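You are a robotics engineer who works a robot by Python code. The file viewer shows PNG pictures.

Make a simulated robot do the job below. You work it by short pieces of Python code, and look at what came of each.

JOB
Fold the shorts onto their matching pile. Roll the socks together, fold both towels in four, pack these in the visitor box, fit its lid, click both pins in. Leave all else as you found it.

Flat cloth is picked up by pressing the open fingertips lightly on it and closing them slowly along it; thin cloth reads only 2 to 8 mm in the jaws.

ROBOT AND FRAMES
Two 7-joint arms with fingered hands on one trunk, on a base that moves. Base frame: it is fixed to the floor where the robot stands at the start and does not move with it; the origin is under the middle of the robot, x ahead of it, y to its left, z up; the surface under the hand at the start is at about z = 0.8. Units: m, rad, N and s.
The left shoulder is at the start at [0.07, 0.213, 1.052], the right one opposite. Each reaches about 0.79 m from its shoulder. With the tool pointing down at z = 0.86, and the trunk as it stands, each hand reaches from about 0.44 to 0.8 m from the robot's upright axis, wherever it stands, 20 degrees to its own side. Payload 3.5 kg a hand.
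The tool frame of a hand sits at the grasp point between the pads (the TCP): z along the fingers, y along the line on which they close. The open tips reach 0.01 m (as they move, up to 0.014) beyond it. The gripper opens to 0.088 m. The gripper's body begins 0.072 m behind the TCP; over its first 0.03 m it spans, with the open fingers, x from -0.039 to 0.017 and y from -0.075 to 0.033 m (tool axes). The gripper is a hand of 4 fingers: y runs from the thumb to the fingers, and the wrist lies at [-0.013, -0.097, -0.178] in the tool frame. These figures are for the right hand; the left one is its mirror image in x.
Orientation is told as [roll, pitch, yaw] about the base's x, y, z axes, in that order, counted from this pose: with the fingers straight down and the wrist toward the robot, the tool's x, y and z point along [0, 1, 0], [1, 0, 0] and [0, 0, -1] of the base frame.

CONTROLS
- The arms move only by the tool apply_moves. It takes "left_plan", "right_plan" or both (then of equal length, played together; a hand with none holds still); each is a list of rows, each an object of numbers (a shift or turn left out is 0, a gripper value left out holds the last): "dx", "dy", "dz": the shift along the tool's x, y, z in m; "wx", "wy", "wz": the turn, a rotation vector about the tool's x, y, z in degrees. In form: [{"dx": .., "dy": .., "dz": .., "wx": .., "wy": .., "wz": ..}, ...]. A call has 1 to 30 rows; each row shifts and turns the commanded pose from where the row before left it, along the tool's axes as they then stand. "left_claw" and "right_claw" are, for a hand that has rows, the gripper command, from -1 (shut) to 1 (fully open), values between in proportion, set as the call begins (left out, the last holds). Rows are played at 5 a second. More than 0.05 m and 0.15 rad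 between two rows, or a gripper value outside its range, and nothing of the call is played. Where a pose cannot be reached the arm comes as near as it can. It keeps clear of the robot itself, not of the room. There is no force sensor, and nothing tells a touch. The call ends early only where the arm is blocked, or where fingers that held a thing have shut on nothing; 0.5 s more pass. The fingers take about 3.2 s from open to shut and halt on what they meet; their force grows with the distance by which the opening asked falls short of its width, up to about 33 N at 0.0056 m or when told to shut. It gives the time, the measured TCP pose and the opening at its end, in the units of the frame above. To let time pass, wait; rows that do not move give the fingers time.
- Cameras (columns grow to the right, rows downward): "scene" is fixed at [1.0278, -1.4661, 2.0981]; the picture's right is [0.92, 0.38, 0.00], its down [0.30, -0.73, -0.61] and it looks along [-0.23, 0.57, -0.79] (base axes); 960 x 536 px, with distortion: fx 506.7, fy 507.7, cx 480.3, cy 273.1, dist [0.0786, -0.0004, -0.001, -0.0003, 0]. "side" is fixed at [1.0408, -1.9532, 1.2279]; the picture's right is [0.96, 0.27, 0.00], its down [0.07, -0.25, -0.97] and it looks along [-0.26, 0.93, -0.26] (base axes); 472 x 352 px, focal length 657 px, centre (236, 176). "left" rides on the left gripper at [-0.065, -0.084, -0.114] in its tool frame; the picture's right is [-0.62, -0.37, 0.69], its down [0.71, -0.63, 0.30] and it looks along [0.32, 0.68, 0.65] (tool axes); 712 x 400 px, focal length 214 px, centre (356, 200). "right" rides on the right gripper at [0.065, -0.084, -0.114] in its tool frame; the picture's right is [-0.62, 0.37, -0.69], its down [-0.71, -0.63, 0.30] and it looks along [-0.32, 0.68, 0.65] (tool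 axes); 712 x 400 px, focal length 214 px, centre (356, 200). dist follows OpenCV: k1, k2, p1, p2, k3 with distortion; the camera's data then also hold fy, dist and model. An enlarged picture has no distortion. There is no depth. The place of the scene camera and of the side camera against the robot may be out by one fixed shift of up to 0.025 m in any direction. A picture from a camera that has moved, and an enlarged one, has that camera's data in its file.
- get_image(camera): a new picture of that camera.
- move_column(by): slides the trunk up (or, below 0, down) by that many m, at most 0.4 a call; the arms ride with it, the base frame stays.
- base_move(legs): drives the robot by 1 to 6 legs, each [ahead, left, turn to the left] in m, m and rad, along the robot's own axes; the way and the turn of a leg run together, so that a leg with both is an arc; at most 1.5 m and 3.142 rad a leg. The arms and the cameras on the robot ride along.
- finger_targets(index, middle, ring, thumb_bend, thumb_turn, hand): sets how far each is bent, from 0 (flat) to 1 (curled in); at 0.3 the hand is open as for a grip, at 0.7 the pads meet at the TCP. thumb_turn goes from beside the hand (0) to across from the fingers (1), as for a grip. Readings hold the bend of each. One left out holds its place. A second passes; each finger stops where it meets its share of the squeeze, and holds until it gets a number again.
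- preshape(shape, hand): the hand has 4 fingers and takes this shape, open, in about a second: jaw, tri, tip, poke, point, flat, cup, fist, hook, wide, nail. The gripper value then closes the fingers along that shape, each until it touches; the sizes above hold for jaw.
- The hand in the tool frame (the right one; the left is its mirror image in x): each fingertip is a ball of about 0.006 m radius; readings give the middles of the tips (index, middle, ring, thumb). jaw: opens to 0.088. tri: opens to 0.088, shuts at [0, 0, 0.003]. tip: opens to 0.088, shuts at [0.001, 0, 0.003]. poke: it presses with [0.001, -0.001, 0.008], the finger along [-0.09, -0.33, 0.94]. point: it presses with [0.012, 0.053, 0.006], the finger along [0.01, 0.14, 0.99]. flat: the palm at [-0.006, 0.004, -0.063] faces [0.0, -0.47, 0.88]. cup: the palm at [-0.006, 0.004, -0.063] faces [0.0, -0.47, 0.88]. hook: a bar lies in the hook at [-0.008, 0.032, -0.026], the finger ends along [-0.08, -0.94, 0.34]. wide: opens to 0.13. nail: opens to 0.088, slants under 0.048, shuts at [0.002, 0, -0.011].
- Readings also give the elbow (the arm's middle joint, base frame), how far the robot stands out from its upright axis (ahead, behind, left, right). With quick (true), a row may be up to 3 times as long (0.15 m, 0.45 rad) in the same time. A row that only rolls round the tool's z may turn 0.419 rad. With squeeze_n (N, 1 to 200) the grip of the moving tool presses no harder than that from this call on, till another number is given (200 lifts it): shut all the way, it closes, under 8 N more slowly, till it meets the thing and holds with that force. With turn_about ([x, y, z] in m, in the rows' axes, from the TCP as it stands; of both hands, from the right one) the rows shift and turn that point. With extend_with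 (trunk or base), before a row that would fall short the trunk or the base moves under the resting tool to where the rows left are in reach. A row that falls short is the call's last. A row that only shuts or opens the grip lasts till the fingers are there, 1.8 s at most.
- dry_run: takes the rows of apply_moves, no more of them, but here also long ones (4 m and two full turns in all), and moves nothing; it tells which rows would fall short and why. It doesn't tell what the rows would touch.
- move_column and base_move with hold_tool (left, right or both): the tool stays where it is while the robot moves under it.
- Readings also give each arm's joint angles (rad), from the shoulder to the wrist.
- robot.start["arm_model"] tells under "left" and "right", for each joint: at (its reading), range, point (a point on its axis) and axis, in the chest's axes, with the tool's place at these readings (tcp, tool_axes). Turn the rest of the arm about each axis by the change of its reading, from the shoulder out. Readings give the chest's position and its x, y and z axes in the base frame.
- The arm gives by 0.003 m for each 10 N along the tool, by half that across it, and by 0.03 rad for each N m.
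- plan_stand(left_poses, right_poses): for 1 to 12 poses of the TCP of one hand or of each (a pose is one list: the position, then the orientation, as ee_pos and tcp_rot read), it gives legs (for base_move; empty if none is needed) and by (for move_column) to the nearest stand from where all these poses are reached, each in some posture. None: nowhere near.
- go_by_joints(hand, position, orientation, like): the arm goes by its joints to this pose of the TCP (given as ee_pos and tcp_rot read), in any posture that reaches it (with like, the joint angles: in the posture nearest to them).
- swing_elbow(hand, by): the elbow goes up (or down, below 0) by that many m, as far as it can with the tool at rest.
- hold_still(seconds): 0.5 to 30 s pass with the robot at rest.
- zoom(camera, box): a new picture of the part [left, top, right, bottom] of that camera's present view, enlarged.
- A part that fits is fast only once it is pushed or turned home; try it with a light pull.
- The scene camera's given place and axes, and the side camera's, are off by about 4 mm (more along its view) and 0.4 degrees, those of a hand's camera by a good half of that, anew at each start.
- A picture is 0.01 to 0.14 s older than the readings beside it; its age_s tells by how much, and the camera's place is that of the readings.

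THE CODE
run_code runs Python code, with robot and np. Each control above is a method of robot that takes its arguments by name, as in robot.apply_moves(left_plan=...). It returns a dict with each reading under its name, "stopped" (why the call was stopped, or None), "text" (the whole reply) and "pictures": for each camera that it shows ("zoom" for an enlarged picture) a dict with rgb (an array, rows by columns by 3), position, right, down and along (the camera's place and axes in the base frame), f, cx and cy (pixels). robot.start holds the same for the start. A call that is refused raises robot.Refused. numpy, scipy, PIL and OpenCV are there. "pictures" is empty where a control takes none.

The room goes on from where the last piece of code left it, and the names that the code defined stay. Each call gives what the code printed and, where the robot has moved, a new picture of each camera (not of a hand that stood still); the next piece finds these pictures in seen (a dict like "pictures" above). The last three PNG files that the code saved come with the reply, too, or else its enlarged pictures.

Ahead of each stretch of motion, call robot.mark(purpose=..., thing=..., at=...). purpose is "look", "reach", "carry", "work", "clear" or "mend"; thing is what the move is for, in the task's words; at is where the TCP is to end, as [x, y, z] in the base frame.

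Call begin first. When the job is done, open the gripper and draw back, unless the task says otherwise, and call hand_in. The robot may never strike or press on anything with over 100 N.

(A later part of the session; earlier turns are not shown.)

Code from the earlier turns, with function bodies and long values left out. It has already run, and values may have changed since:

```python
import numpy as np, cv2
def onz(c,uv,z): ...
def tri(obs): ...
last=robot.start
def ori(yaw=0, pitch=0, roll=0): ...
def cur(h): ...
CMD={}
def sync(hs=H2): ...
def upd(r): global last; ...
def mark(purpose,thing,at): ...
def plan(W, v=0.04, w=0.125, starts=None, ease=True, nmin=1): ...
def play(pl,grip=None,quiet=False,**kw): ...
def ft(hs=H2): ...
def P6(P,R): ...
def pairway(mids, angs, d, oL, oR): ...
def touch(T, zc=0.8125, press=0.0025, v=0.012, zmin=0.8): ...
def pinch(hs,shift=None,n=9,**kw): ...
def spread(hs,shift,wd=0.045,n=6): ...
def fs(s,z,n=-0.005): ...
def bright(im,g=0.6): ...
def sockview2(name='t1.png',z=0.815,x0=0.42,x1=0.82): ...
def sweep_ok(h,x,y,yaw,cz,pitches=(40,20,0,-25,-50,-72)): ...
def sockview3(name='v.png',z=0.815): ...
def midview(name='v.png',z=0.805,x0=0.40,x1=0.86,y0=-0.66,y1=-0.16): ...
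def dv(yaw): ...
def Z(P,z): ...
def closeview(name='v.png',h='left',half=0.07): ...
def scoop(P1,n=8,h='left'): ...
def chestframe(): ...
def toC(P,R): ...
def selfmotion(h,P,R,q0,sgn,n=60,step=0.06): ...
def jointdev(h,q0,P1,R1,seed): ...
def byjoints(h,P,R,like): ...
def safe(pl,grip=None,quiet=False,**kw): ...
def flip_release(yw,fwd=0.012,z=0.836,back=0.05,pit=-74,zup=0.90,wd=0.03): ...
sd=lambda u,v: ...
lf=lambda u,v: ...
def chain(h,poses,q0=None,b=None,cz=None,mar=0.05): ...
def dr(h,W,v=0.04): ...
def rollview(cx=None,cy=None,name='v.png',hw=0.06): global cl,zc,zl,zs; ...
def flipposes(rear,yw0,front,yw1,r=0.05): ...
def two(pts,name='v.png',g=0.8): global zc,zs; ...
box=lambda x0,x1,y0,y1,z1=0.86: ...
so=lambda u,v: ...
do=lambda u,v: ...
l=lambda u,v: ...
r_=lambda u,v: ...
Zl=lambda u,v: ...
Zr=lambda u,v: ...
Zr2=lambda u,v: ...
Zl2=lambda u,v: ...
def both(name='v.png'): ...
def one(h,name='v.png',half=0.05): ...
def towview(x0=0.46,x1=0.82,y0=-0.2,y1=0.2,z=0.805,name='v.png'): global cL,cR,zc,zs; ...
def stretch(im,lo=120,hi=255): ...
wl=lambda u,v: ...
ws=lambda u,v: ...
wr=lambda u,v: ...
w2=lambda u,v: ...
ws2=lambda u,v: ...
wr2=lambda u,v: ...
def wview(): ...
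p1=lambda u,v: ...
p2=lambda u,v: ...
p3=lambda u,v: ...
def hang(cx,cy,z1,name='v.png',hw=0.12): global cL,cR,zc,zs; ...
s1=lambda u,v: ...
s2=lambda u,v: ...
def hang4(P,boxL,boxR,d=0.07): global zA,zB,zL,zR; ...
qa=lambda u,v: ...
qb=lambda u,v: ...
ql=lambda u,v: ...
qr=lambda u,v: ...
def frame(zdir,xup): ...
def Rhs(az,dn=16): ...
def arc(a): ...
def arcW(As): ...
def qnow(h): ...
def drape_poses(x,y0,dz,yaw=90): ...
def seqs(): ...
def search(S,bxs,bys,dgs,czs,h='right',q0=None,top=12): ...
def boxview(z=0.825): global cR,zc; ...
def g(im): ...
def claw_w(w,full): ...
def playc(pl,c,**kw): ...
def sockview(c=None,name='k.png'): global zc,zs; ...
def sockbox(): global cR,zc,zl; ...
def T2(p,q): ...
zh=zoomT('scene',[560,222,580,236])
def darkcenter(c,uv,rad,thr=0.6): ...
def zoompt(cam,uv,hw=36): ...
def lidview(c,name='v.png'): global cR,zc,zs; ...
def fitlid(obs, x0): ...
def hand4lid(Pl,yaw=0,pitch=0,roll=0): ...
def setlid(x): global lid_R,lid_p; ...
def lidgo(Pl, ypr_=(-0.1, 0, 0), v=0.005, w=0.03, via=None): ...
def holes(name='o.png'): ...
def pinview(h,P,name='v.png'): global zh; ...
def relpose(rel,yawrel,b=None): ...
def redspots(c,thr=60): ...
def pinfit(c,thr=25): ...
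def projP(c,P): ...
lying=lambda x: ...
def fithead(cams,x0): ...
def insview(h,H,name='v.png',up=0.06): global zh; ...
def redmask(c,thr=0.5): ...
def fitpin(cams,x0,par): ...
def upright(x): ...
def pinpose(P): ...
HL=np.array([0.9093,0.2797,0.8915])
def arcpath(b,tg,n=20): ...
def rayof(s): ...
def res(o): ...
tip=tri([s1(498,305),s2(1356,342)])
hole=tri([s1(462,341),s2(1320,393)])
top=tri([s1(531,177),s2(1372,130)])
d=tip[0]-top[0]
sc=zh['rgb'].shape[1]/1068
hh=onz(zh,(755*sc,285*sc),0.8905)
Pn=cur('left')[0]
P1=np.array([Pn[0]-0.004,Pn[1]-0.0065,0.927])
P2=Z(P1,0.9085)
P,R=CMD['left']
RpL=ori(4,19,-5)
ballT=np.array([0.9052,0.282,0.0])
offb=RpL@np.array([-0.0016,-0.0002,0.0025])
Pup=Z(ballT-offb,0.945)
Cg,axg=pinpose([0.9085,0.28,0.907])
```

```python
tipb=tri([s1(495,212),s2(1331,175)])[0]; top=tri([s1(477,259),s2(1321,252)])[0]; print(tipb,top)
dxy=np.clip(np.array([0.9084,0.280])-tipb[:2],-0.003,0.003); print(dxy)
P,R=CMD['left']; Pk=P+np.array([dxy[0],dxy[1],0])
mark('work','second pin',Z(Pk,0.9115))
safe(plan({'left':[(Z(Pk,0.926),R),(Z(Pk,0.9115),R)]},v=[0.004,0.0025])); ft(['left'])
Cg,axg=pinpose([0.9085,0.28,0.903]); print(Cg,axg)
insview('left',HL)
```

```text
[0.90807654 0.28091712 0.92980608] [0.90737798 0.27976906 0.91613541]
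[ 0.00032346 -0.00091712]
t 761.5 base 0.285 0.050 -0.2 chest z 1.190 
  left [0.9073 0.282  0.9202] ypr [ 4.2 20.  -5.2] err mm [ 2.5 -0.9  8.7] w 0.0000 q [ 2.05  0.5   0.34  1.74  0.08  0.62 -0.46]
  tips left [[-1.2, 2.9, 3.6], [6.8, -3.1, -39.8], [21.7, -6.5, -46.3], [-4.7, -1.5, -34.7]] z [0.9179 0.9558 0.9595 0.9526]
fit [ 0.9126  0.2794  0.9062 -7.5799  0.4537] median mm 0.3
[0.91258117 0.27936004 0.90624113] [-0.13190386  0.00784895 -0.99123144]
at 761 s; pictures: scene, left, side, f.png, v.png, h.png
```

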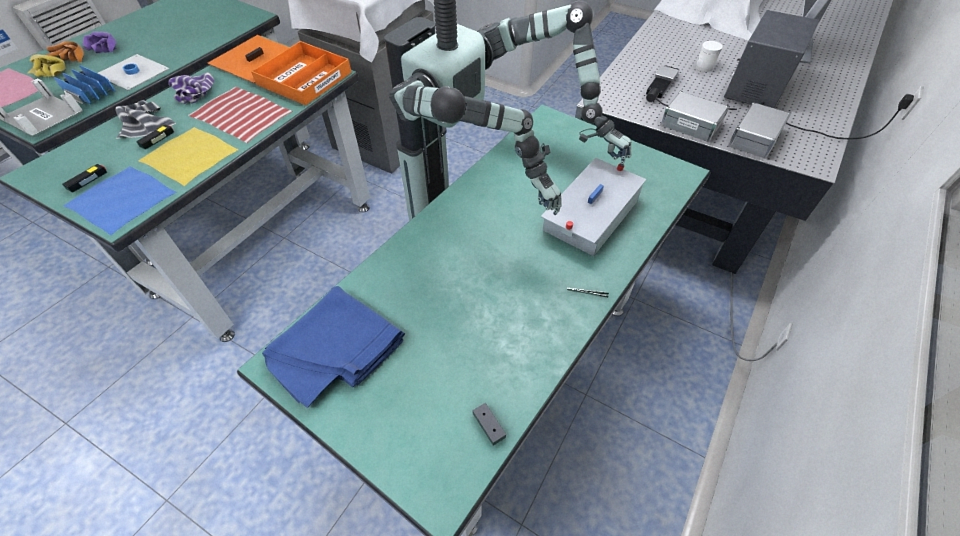

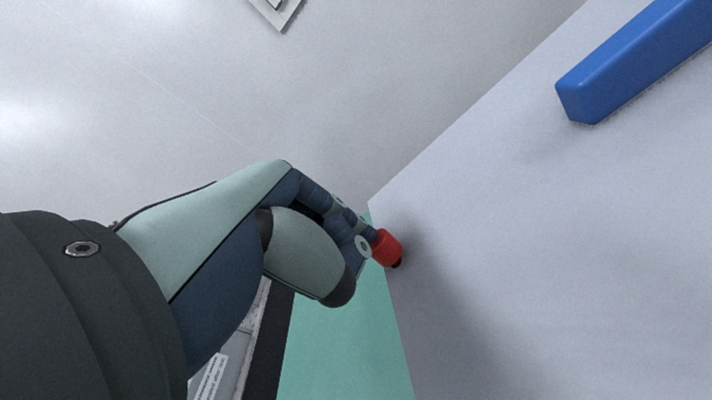

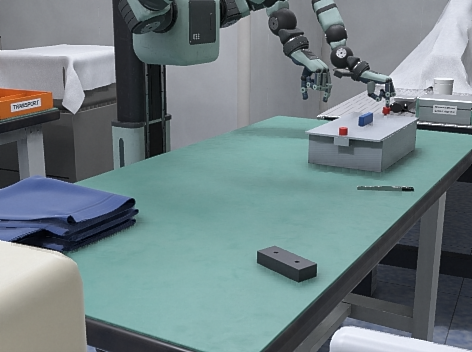

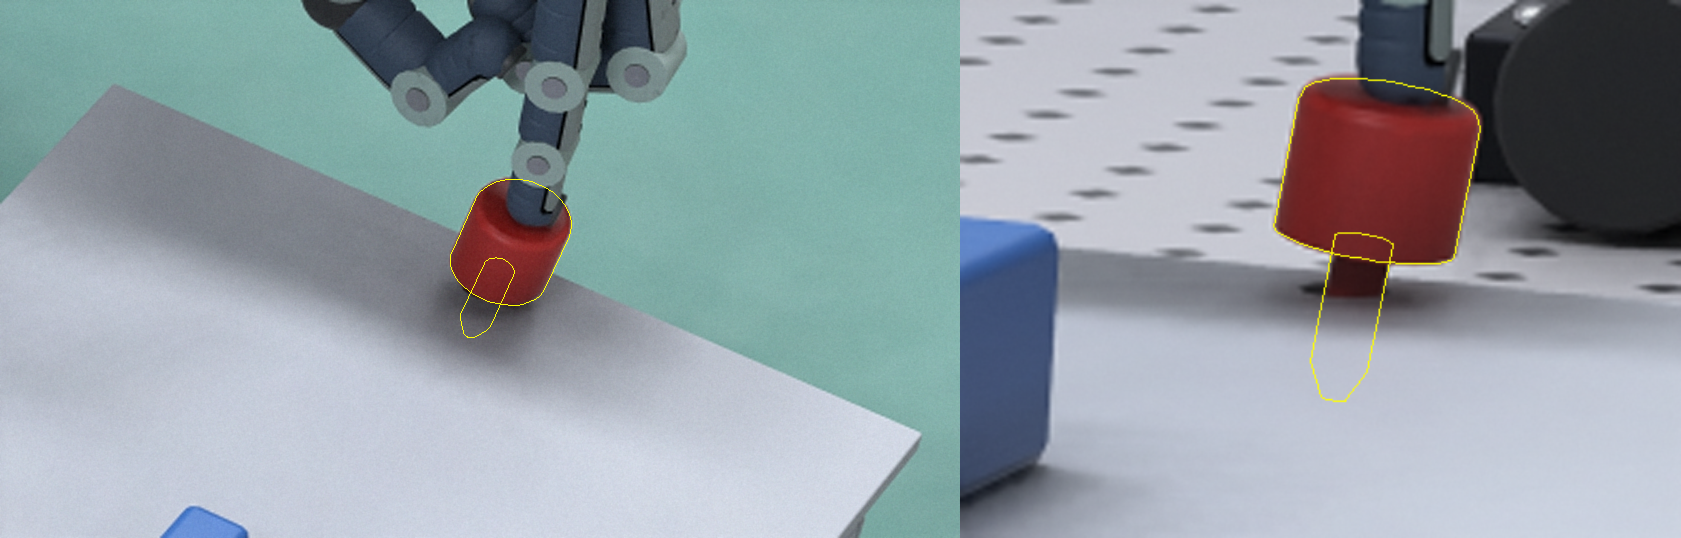

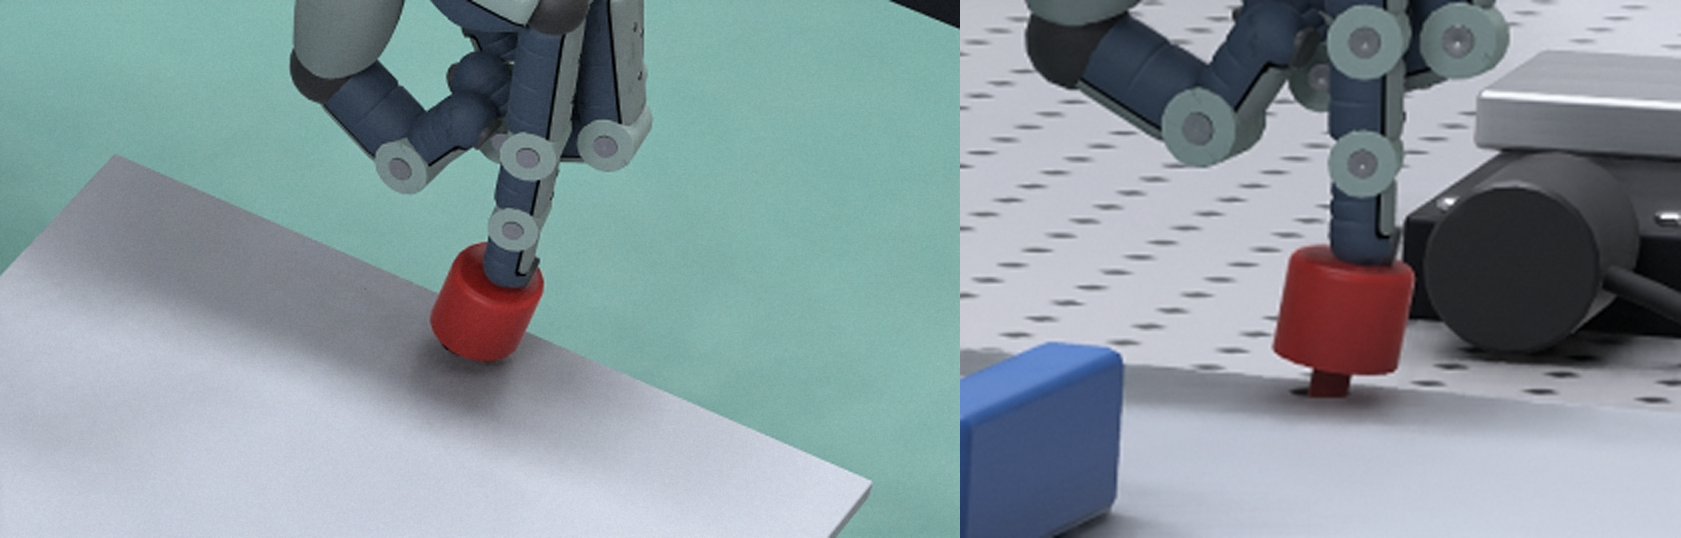

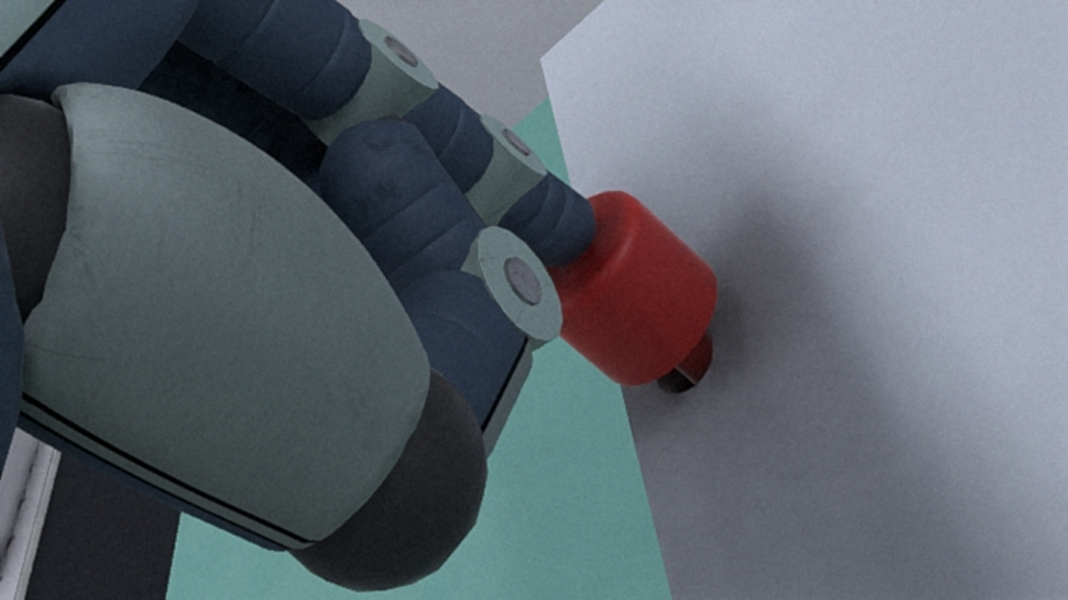

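```python
P,R=CMD['left']; Pk=P+np.array([-0.0065,0,0.0005])
mark('work','second pin',Pk)
safe(plan({'left':[(Pk,R)]},v=0.0015)); ft(['left'])
Cg,axg=pinpose([0.9085,0.28,0.903]); print(Cg,axg)
insview('left',HL)
```

```text
t 763.2 base 0.285 0.050 -0.2 chest z 1.190 
  left [0.9011 0.282  0.9195] ypr [ 4.2 19.9 -5.2] err mm [ 2.8 -0.8  7.5] w 0.0000 q [ 2.06  0.52  0.35  1.77  0.08  0.64 -0.47]
  tips left [[-1.7, 1.4, 2.3], [6.8, -3.1, -39.8], [21.7, -6.5, -46.3], [-4.7, -1.5, -34.7]] z [0.918  0.9551 0.9588 0.9519]
fit [0.907  0.2793 0.9044 3.9491 0.702 ] median mm 0.27
[0.90699206 0.27932308 0.90442199] [ 0.06886475  0.01222208 -0.99755113]
at 763 s; pictures: scene, left, side, f.png, v.png, h.png
```

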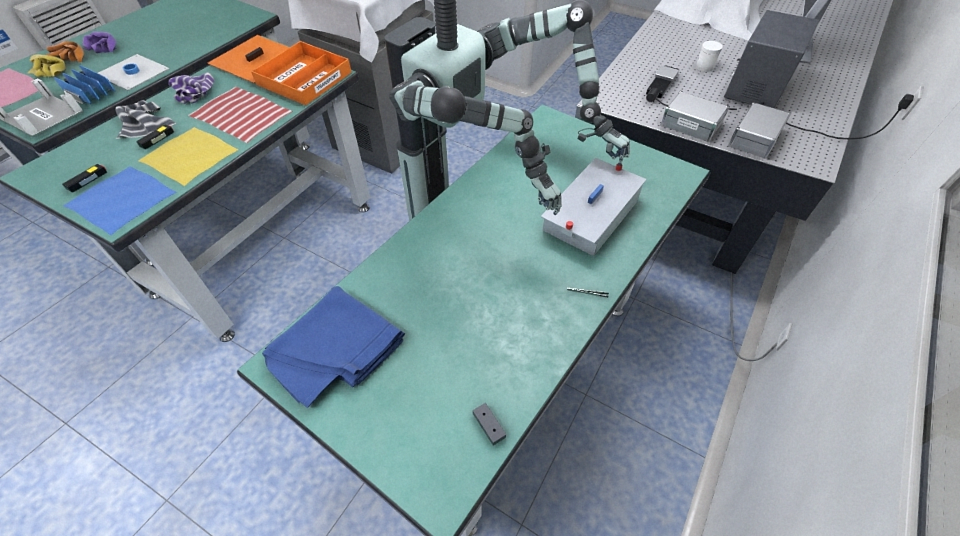

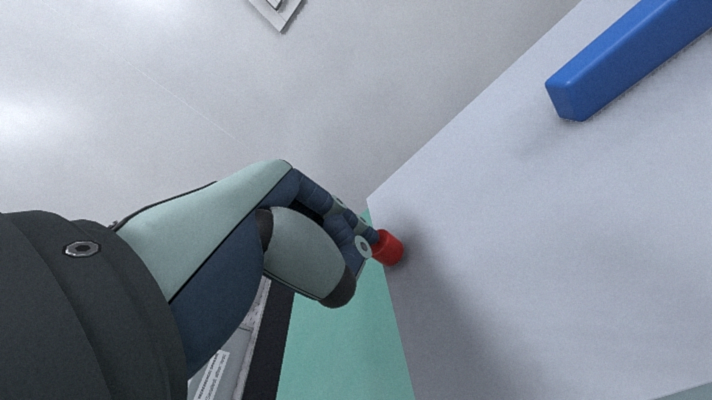

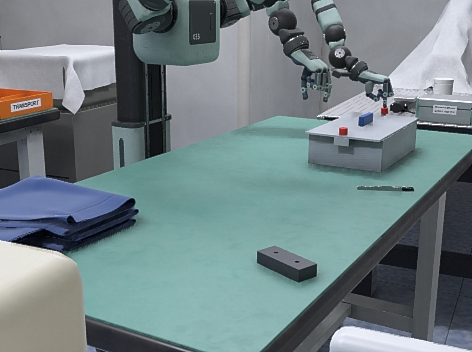

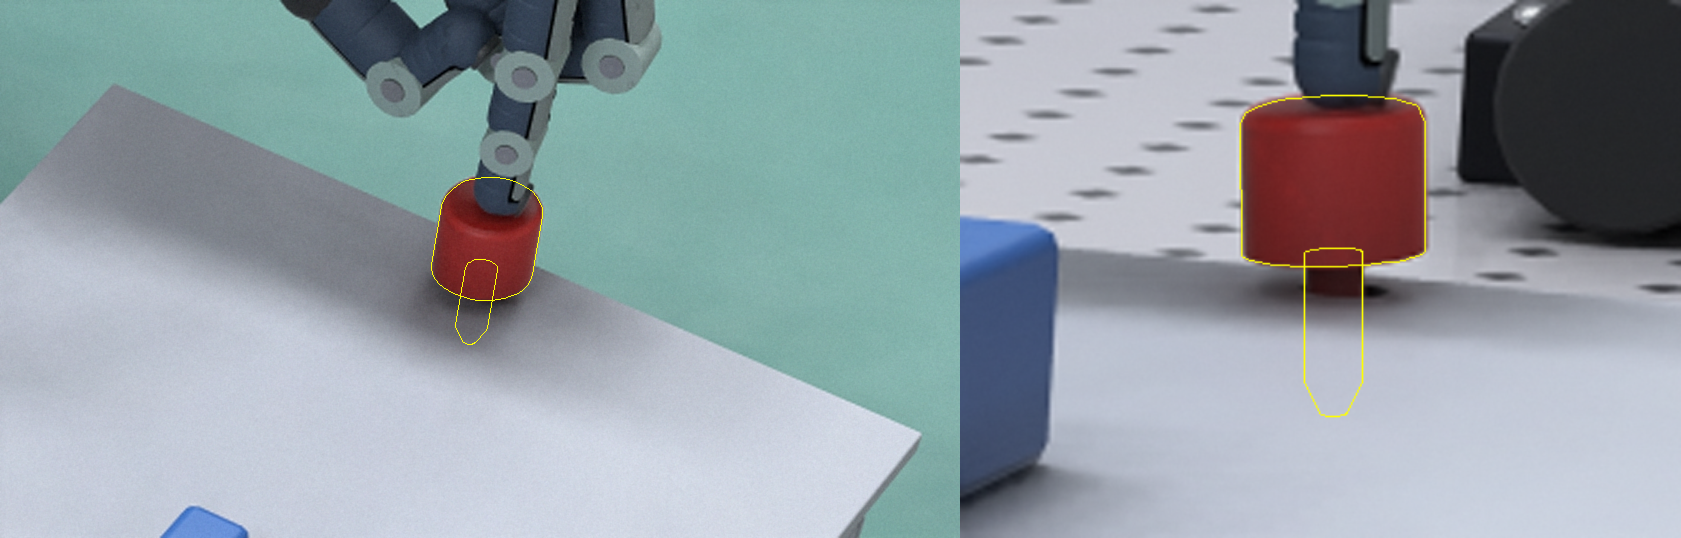

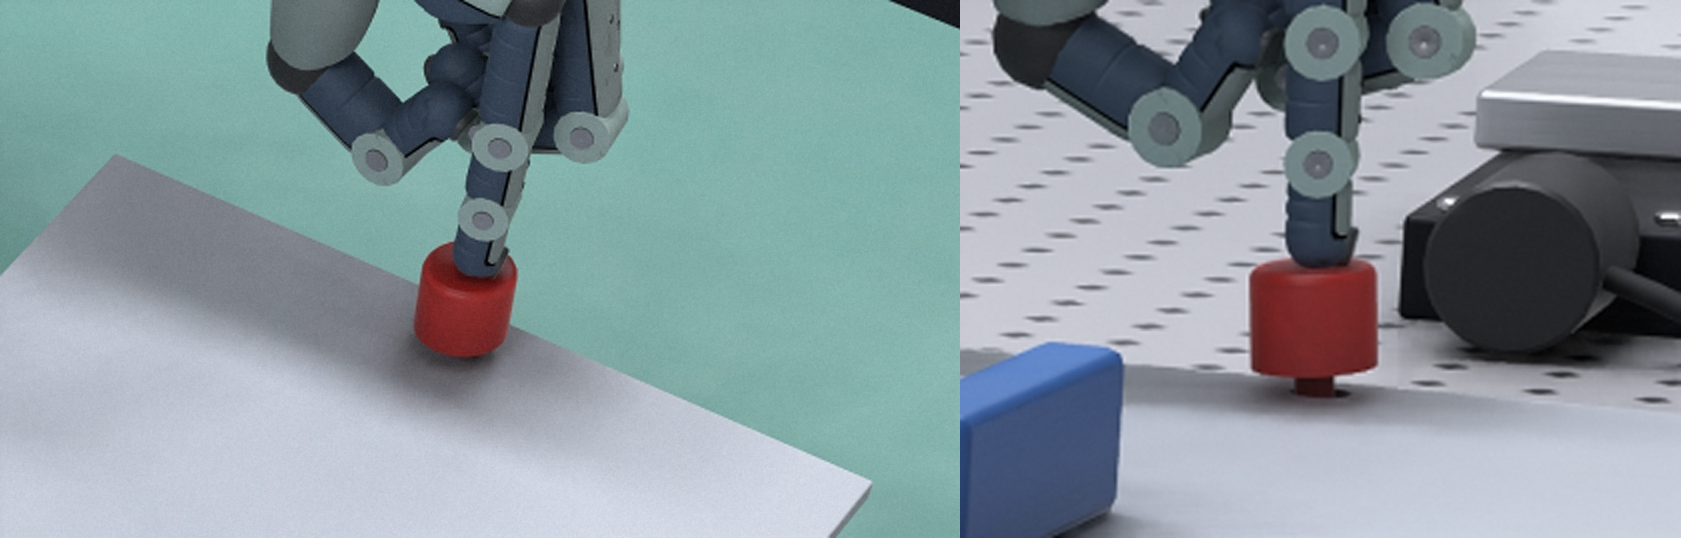

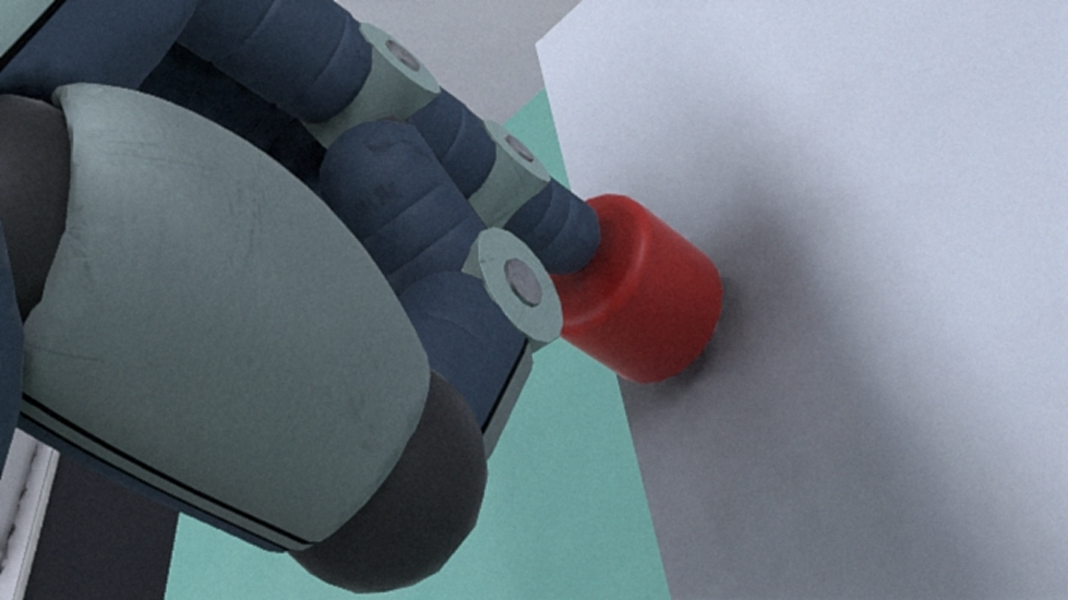

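```python
P,R=CMD['left']; Pk=P+np.array([0.0015,0,-0.004])
mark('work','second pin',Pk)
safe(plan({'left':[(Pk,R)]},v=0.0012)); ft(['left'])
Cg,axg=pinpose([0.9085,0.28,0.902]); print(Cg,axg)
insview('left',HL)
```

```text
t 764.6 base 0.285 0.050 -0.2 chest z 1.190 
  left [0.9034 0.2824 0.9187] ypr [ 4.2 20.2 -5.2] err mm [ 3.6 -0.4 10.7] w 0.0000 q [ 2.05  0.52  0.35  1.76  0.08  0.64 -0.47]
  tips left [[-1.5, -0.6, 1.4], [6.8, -3.1, -39.8], [21.7, -6.5, -46.3], [-5.5, -3.4, -33.4]] z [0.9173 0.9543 0.9579 0.9492]
fit [0.9073 0.2791 0.9041 3.7414 1.1405] median mm 0.31
[0.9072644  0.27914452 0.90406036] [ 0.06523991  0.01986152 -0.99767193]
at 765 s; pictures: scene, side, f.png, v.png, h.png
```

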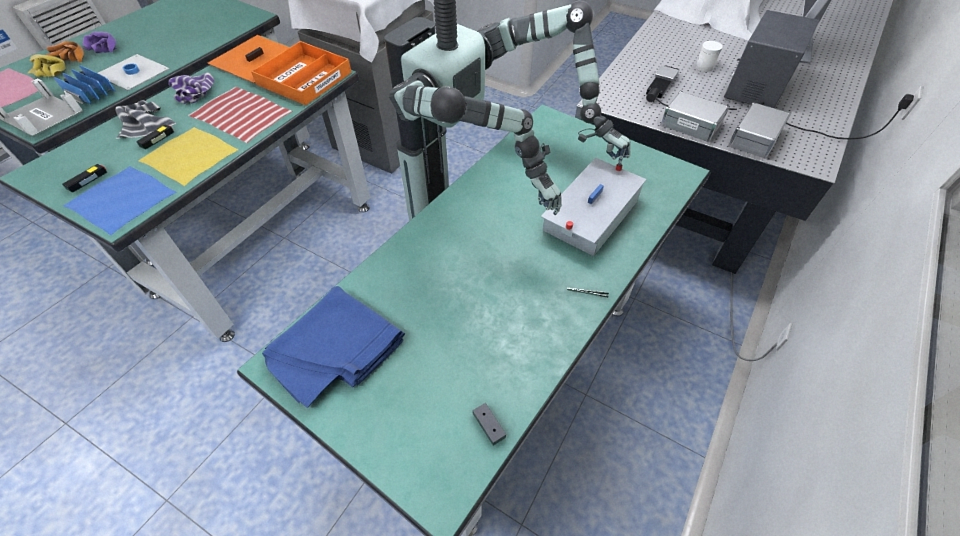

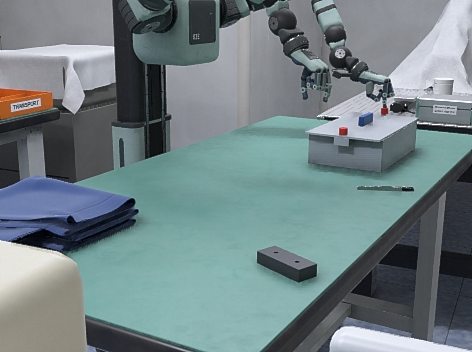

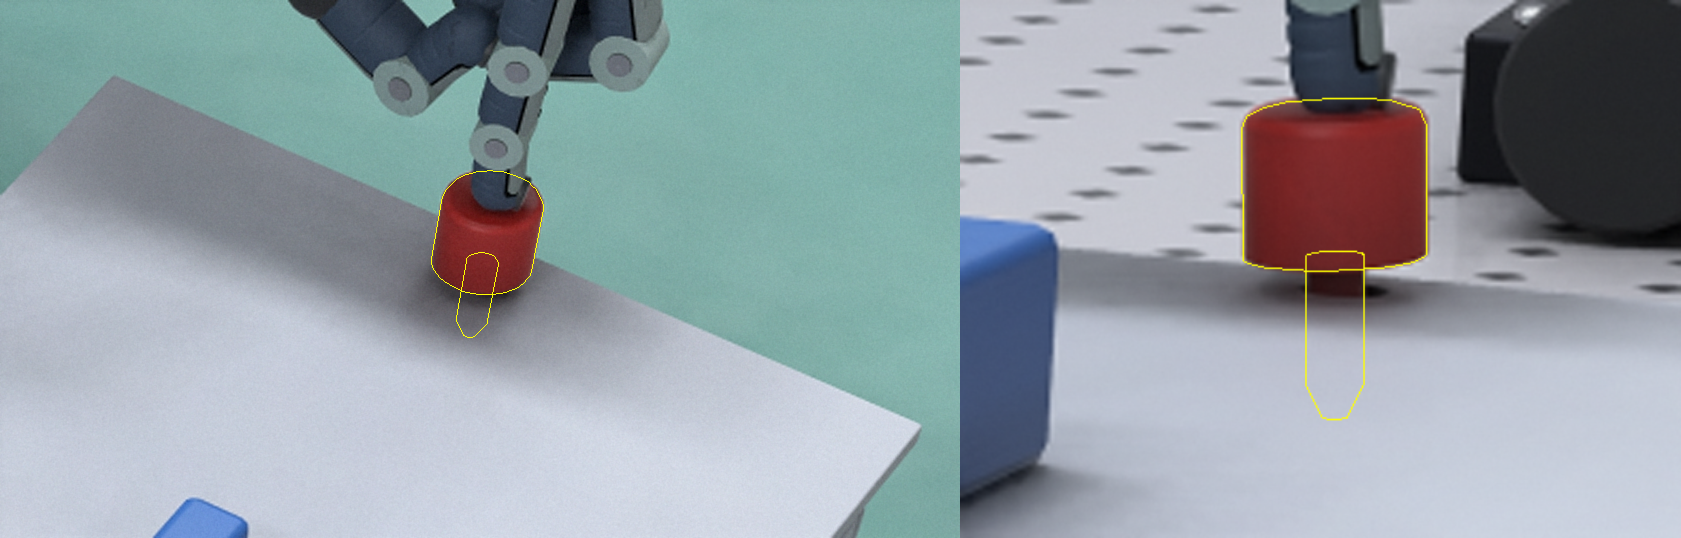

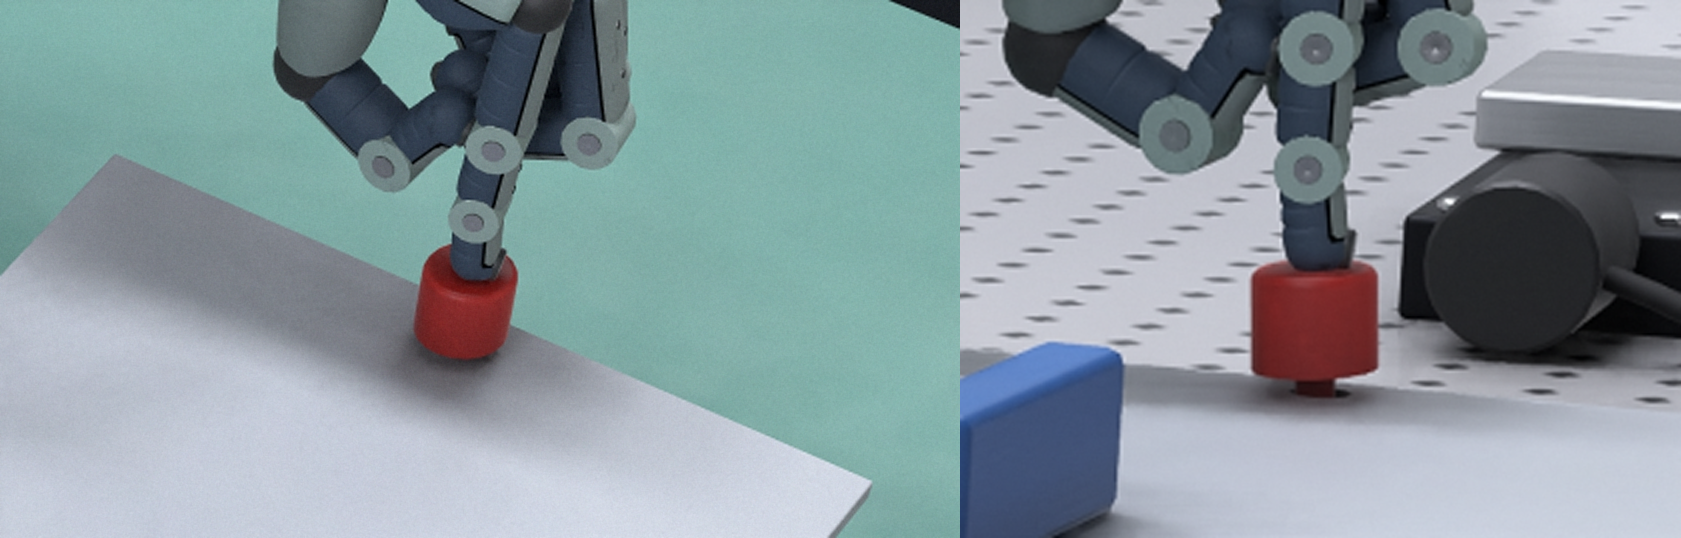

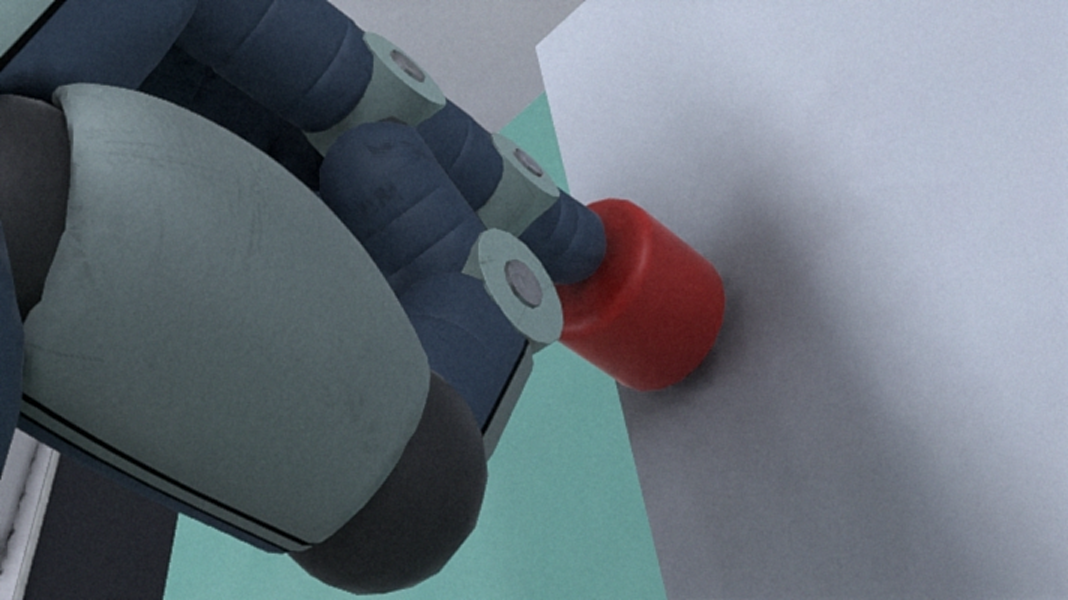

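```python
P,R=CMD['left']; Pk=P+np.array([0.0035,0,0.004])
mark('work','second pin',Pk)
safe(plan({'left':[(Pk,R)]},v=0.0014)); ft(['left'])
Cg,axg=pinpose([0.9085,0.28,0.902]); print(Cg,axg)
insview('left',HL)
```

```text
t 766.1 base 0.285 0.050 -0.2 chest z 1.190 
  left [0.9044 0.2829 0.9147] ypr [ 4.1 19.3 -5.1] err mm [1.1 0.  2.7] w 0.0000 q [ 2.05  0.52  0.36  1.75  0.09  0.62 -0.47]
  tips left [[-1.8, -3.2, 0.6], [6.8, -3.1, -39.8], [21.7, -6.5, -46.3], [-5.5, -3.4, -33.4]] z [0.9132 0.9505 0.9543 0.9454]
fit [0.9077 0.2801 0.9    2.4003 0.211 ] median mm 0.3
[0.90771341 0.28007745 0.89996323] [ 0.0418798   0.00367901 -0.99911588]
at 766 s; pictures: scene, left, side, f.png, v.png, h.png
```

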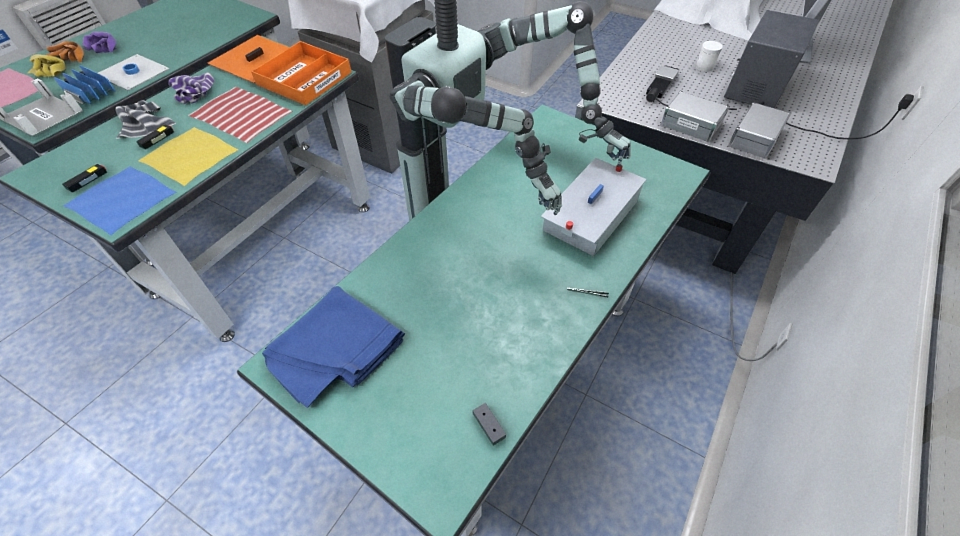

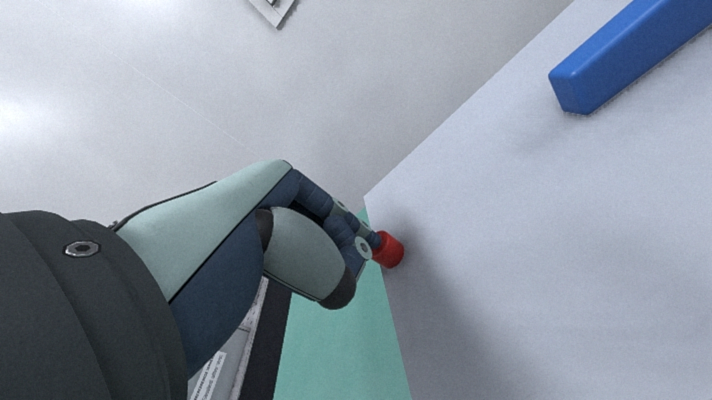

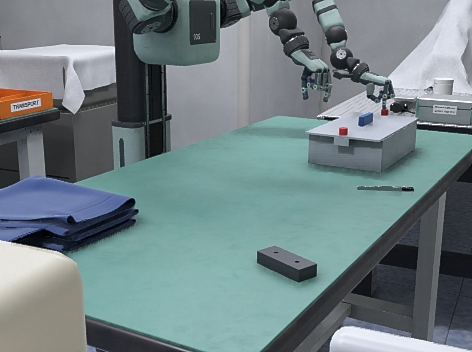

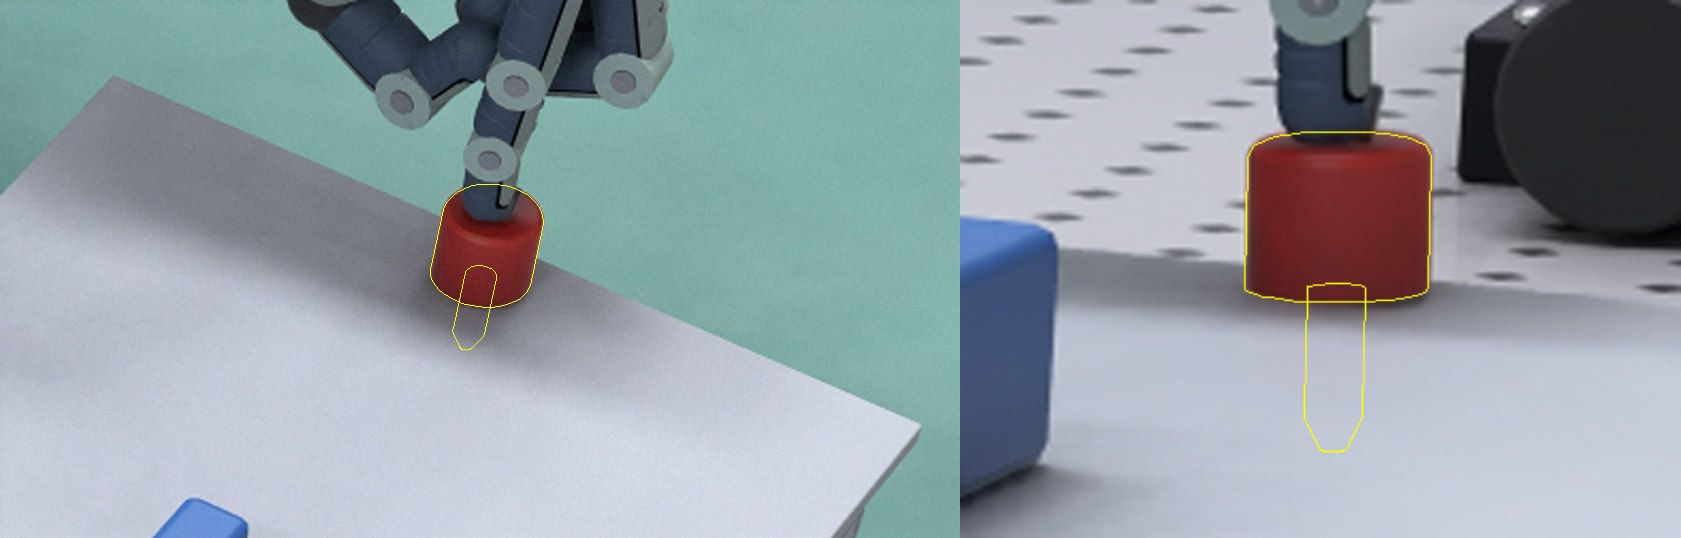

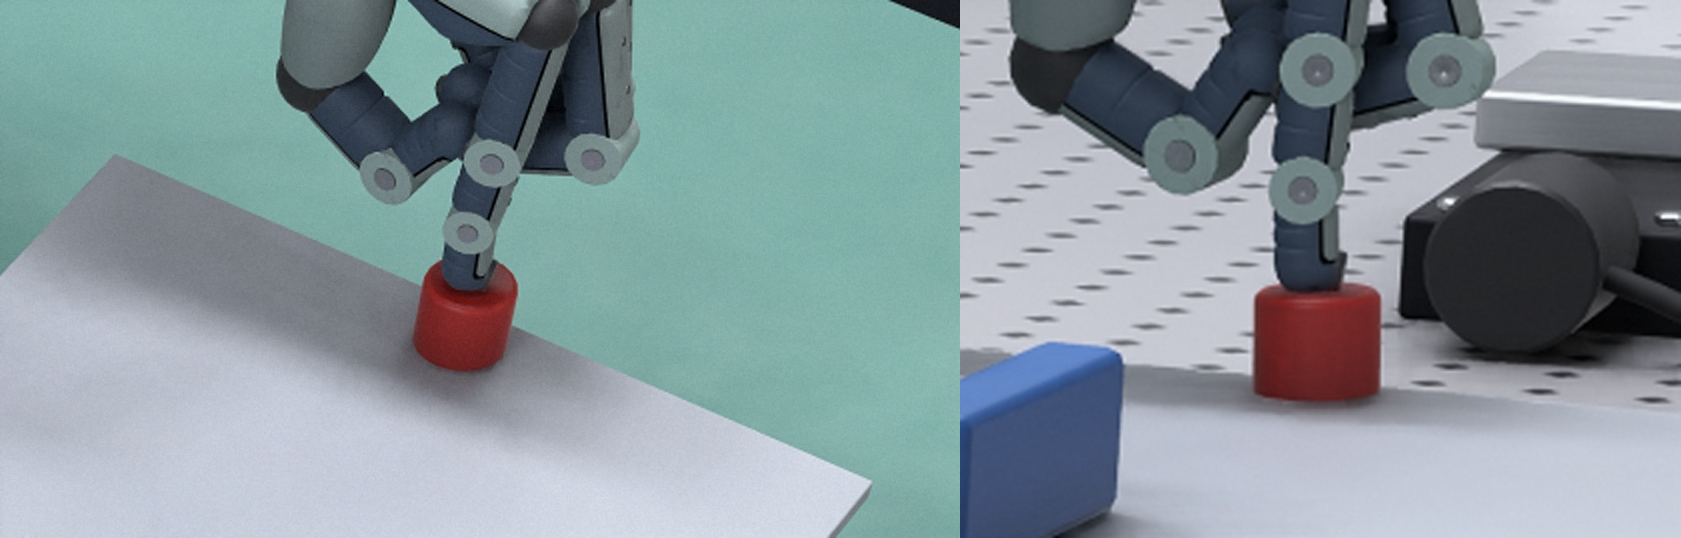

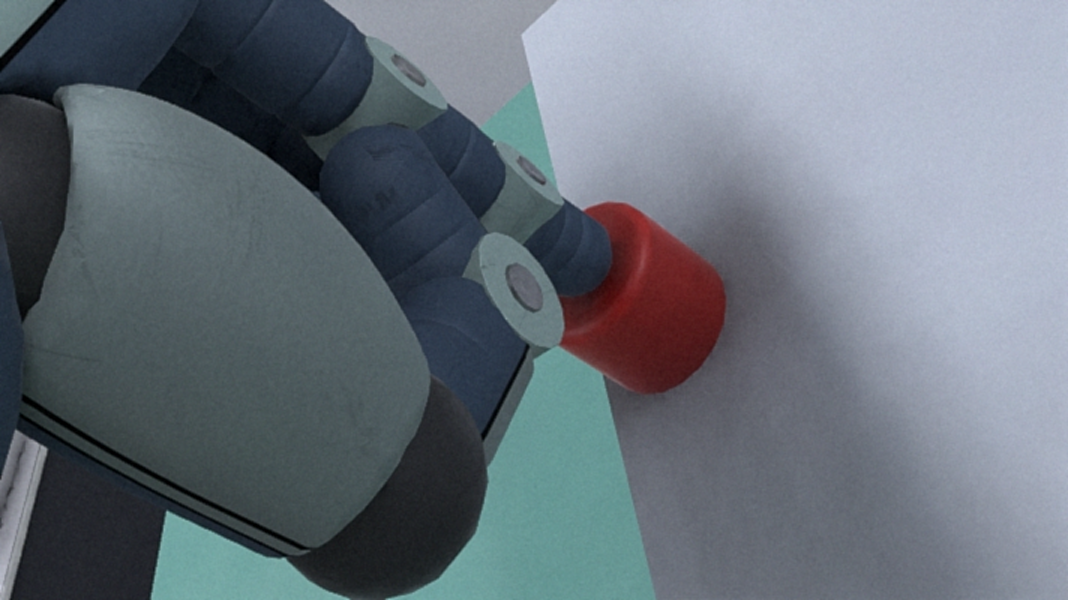

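```python
P,R=CMD['left']; RL=ori(4,0,0)
G=np.array([0.9048,0.2828,0.9045])
mark('reach','second pin',G)
safe(plan({'left':[(Z(P,0.925),R),(Z(G,0.94),RL)]},v=[0.008,0.01]),quiet=True)
upd(robot.preshape(shape='tip',hand='left')); sync()
Cg,axg=pinpose([0.9085,0.28,0.902]); print('free',Cg,axg)
safe(plan({'left':[(G,RL)]},v=0.005,nmin=8),grip={'left':0.036},squeeze_n=8); ft(['left'])
insview('left',HL)
```

```text
fit [0.9084 0.2804 0.9001 0.368  0.9812] median mm 0.16
free [0.90837008 0.28043559 0.90010836] [ 0.00642208  0.01712313 -0.99983276]
t 771.0 base 0.285 0.050 -0.2 chest z 1.190 
  left [0.9049 0.2822 0.9053] ypr [3.9 0.1 0. ] err mm [ 0.1 -0.6  0.8] w 0.0347 q [ 2.05  0.38  0.41  1.53  0.39  0.14 -0.33]
  tips left [[0.8, 22.8, 4.2], [6.5, -3.6, -40.0], [21.7, -6.5, -46.3], [0.1, -25.5, 3.2]] z [0.9011 0.9453 0.9516 0.902 ]
at 771 s; pictures: scene, left, side, f.png, v.png, h.png
```

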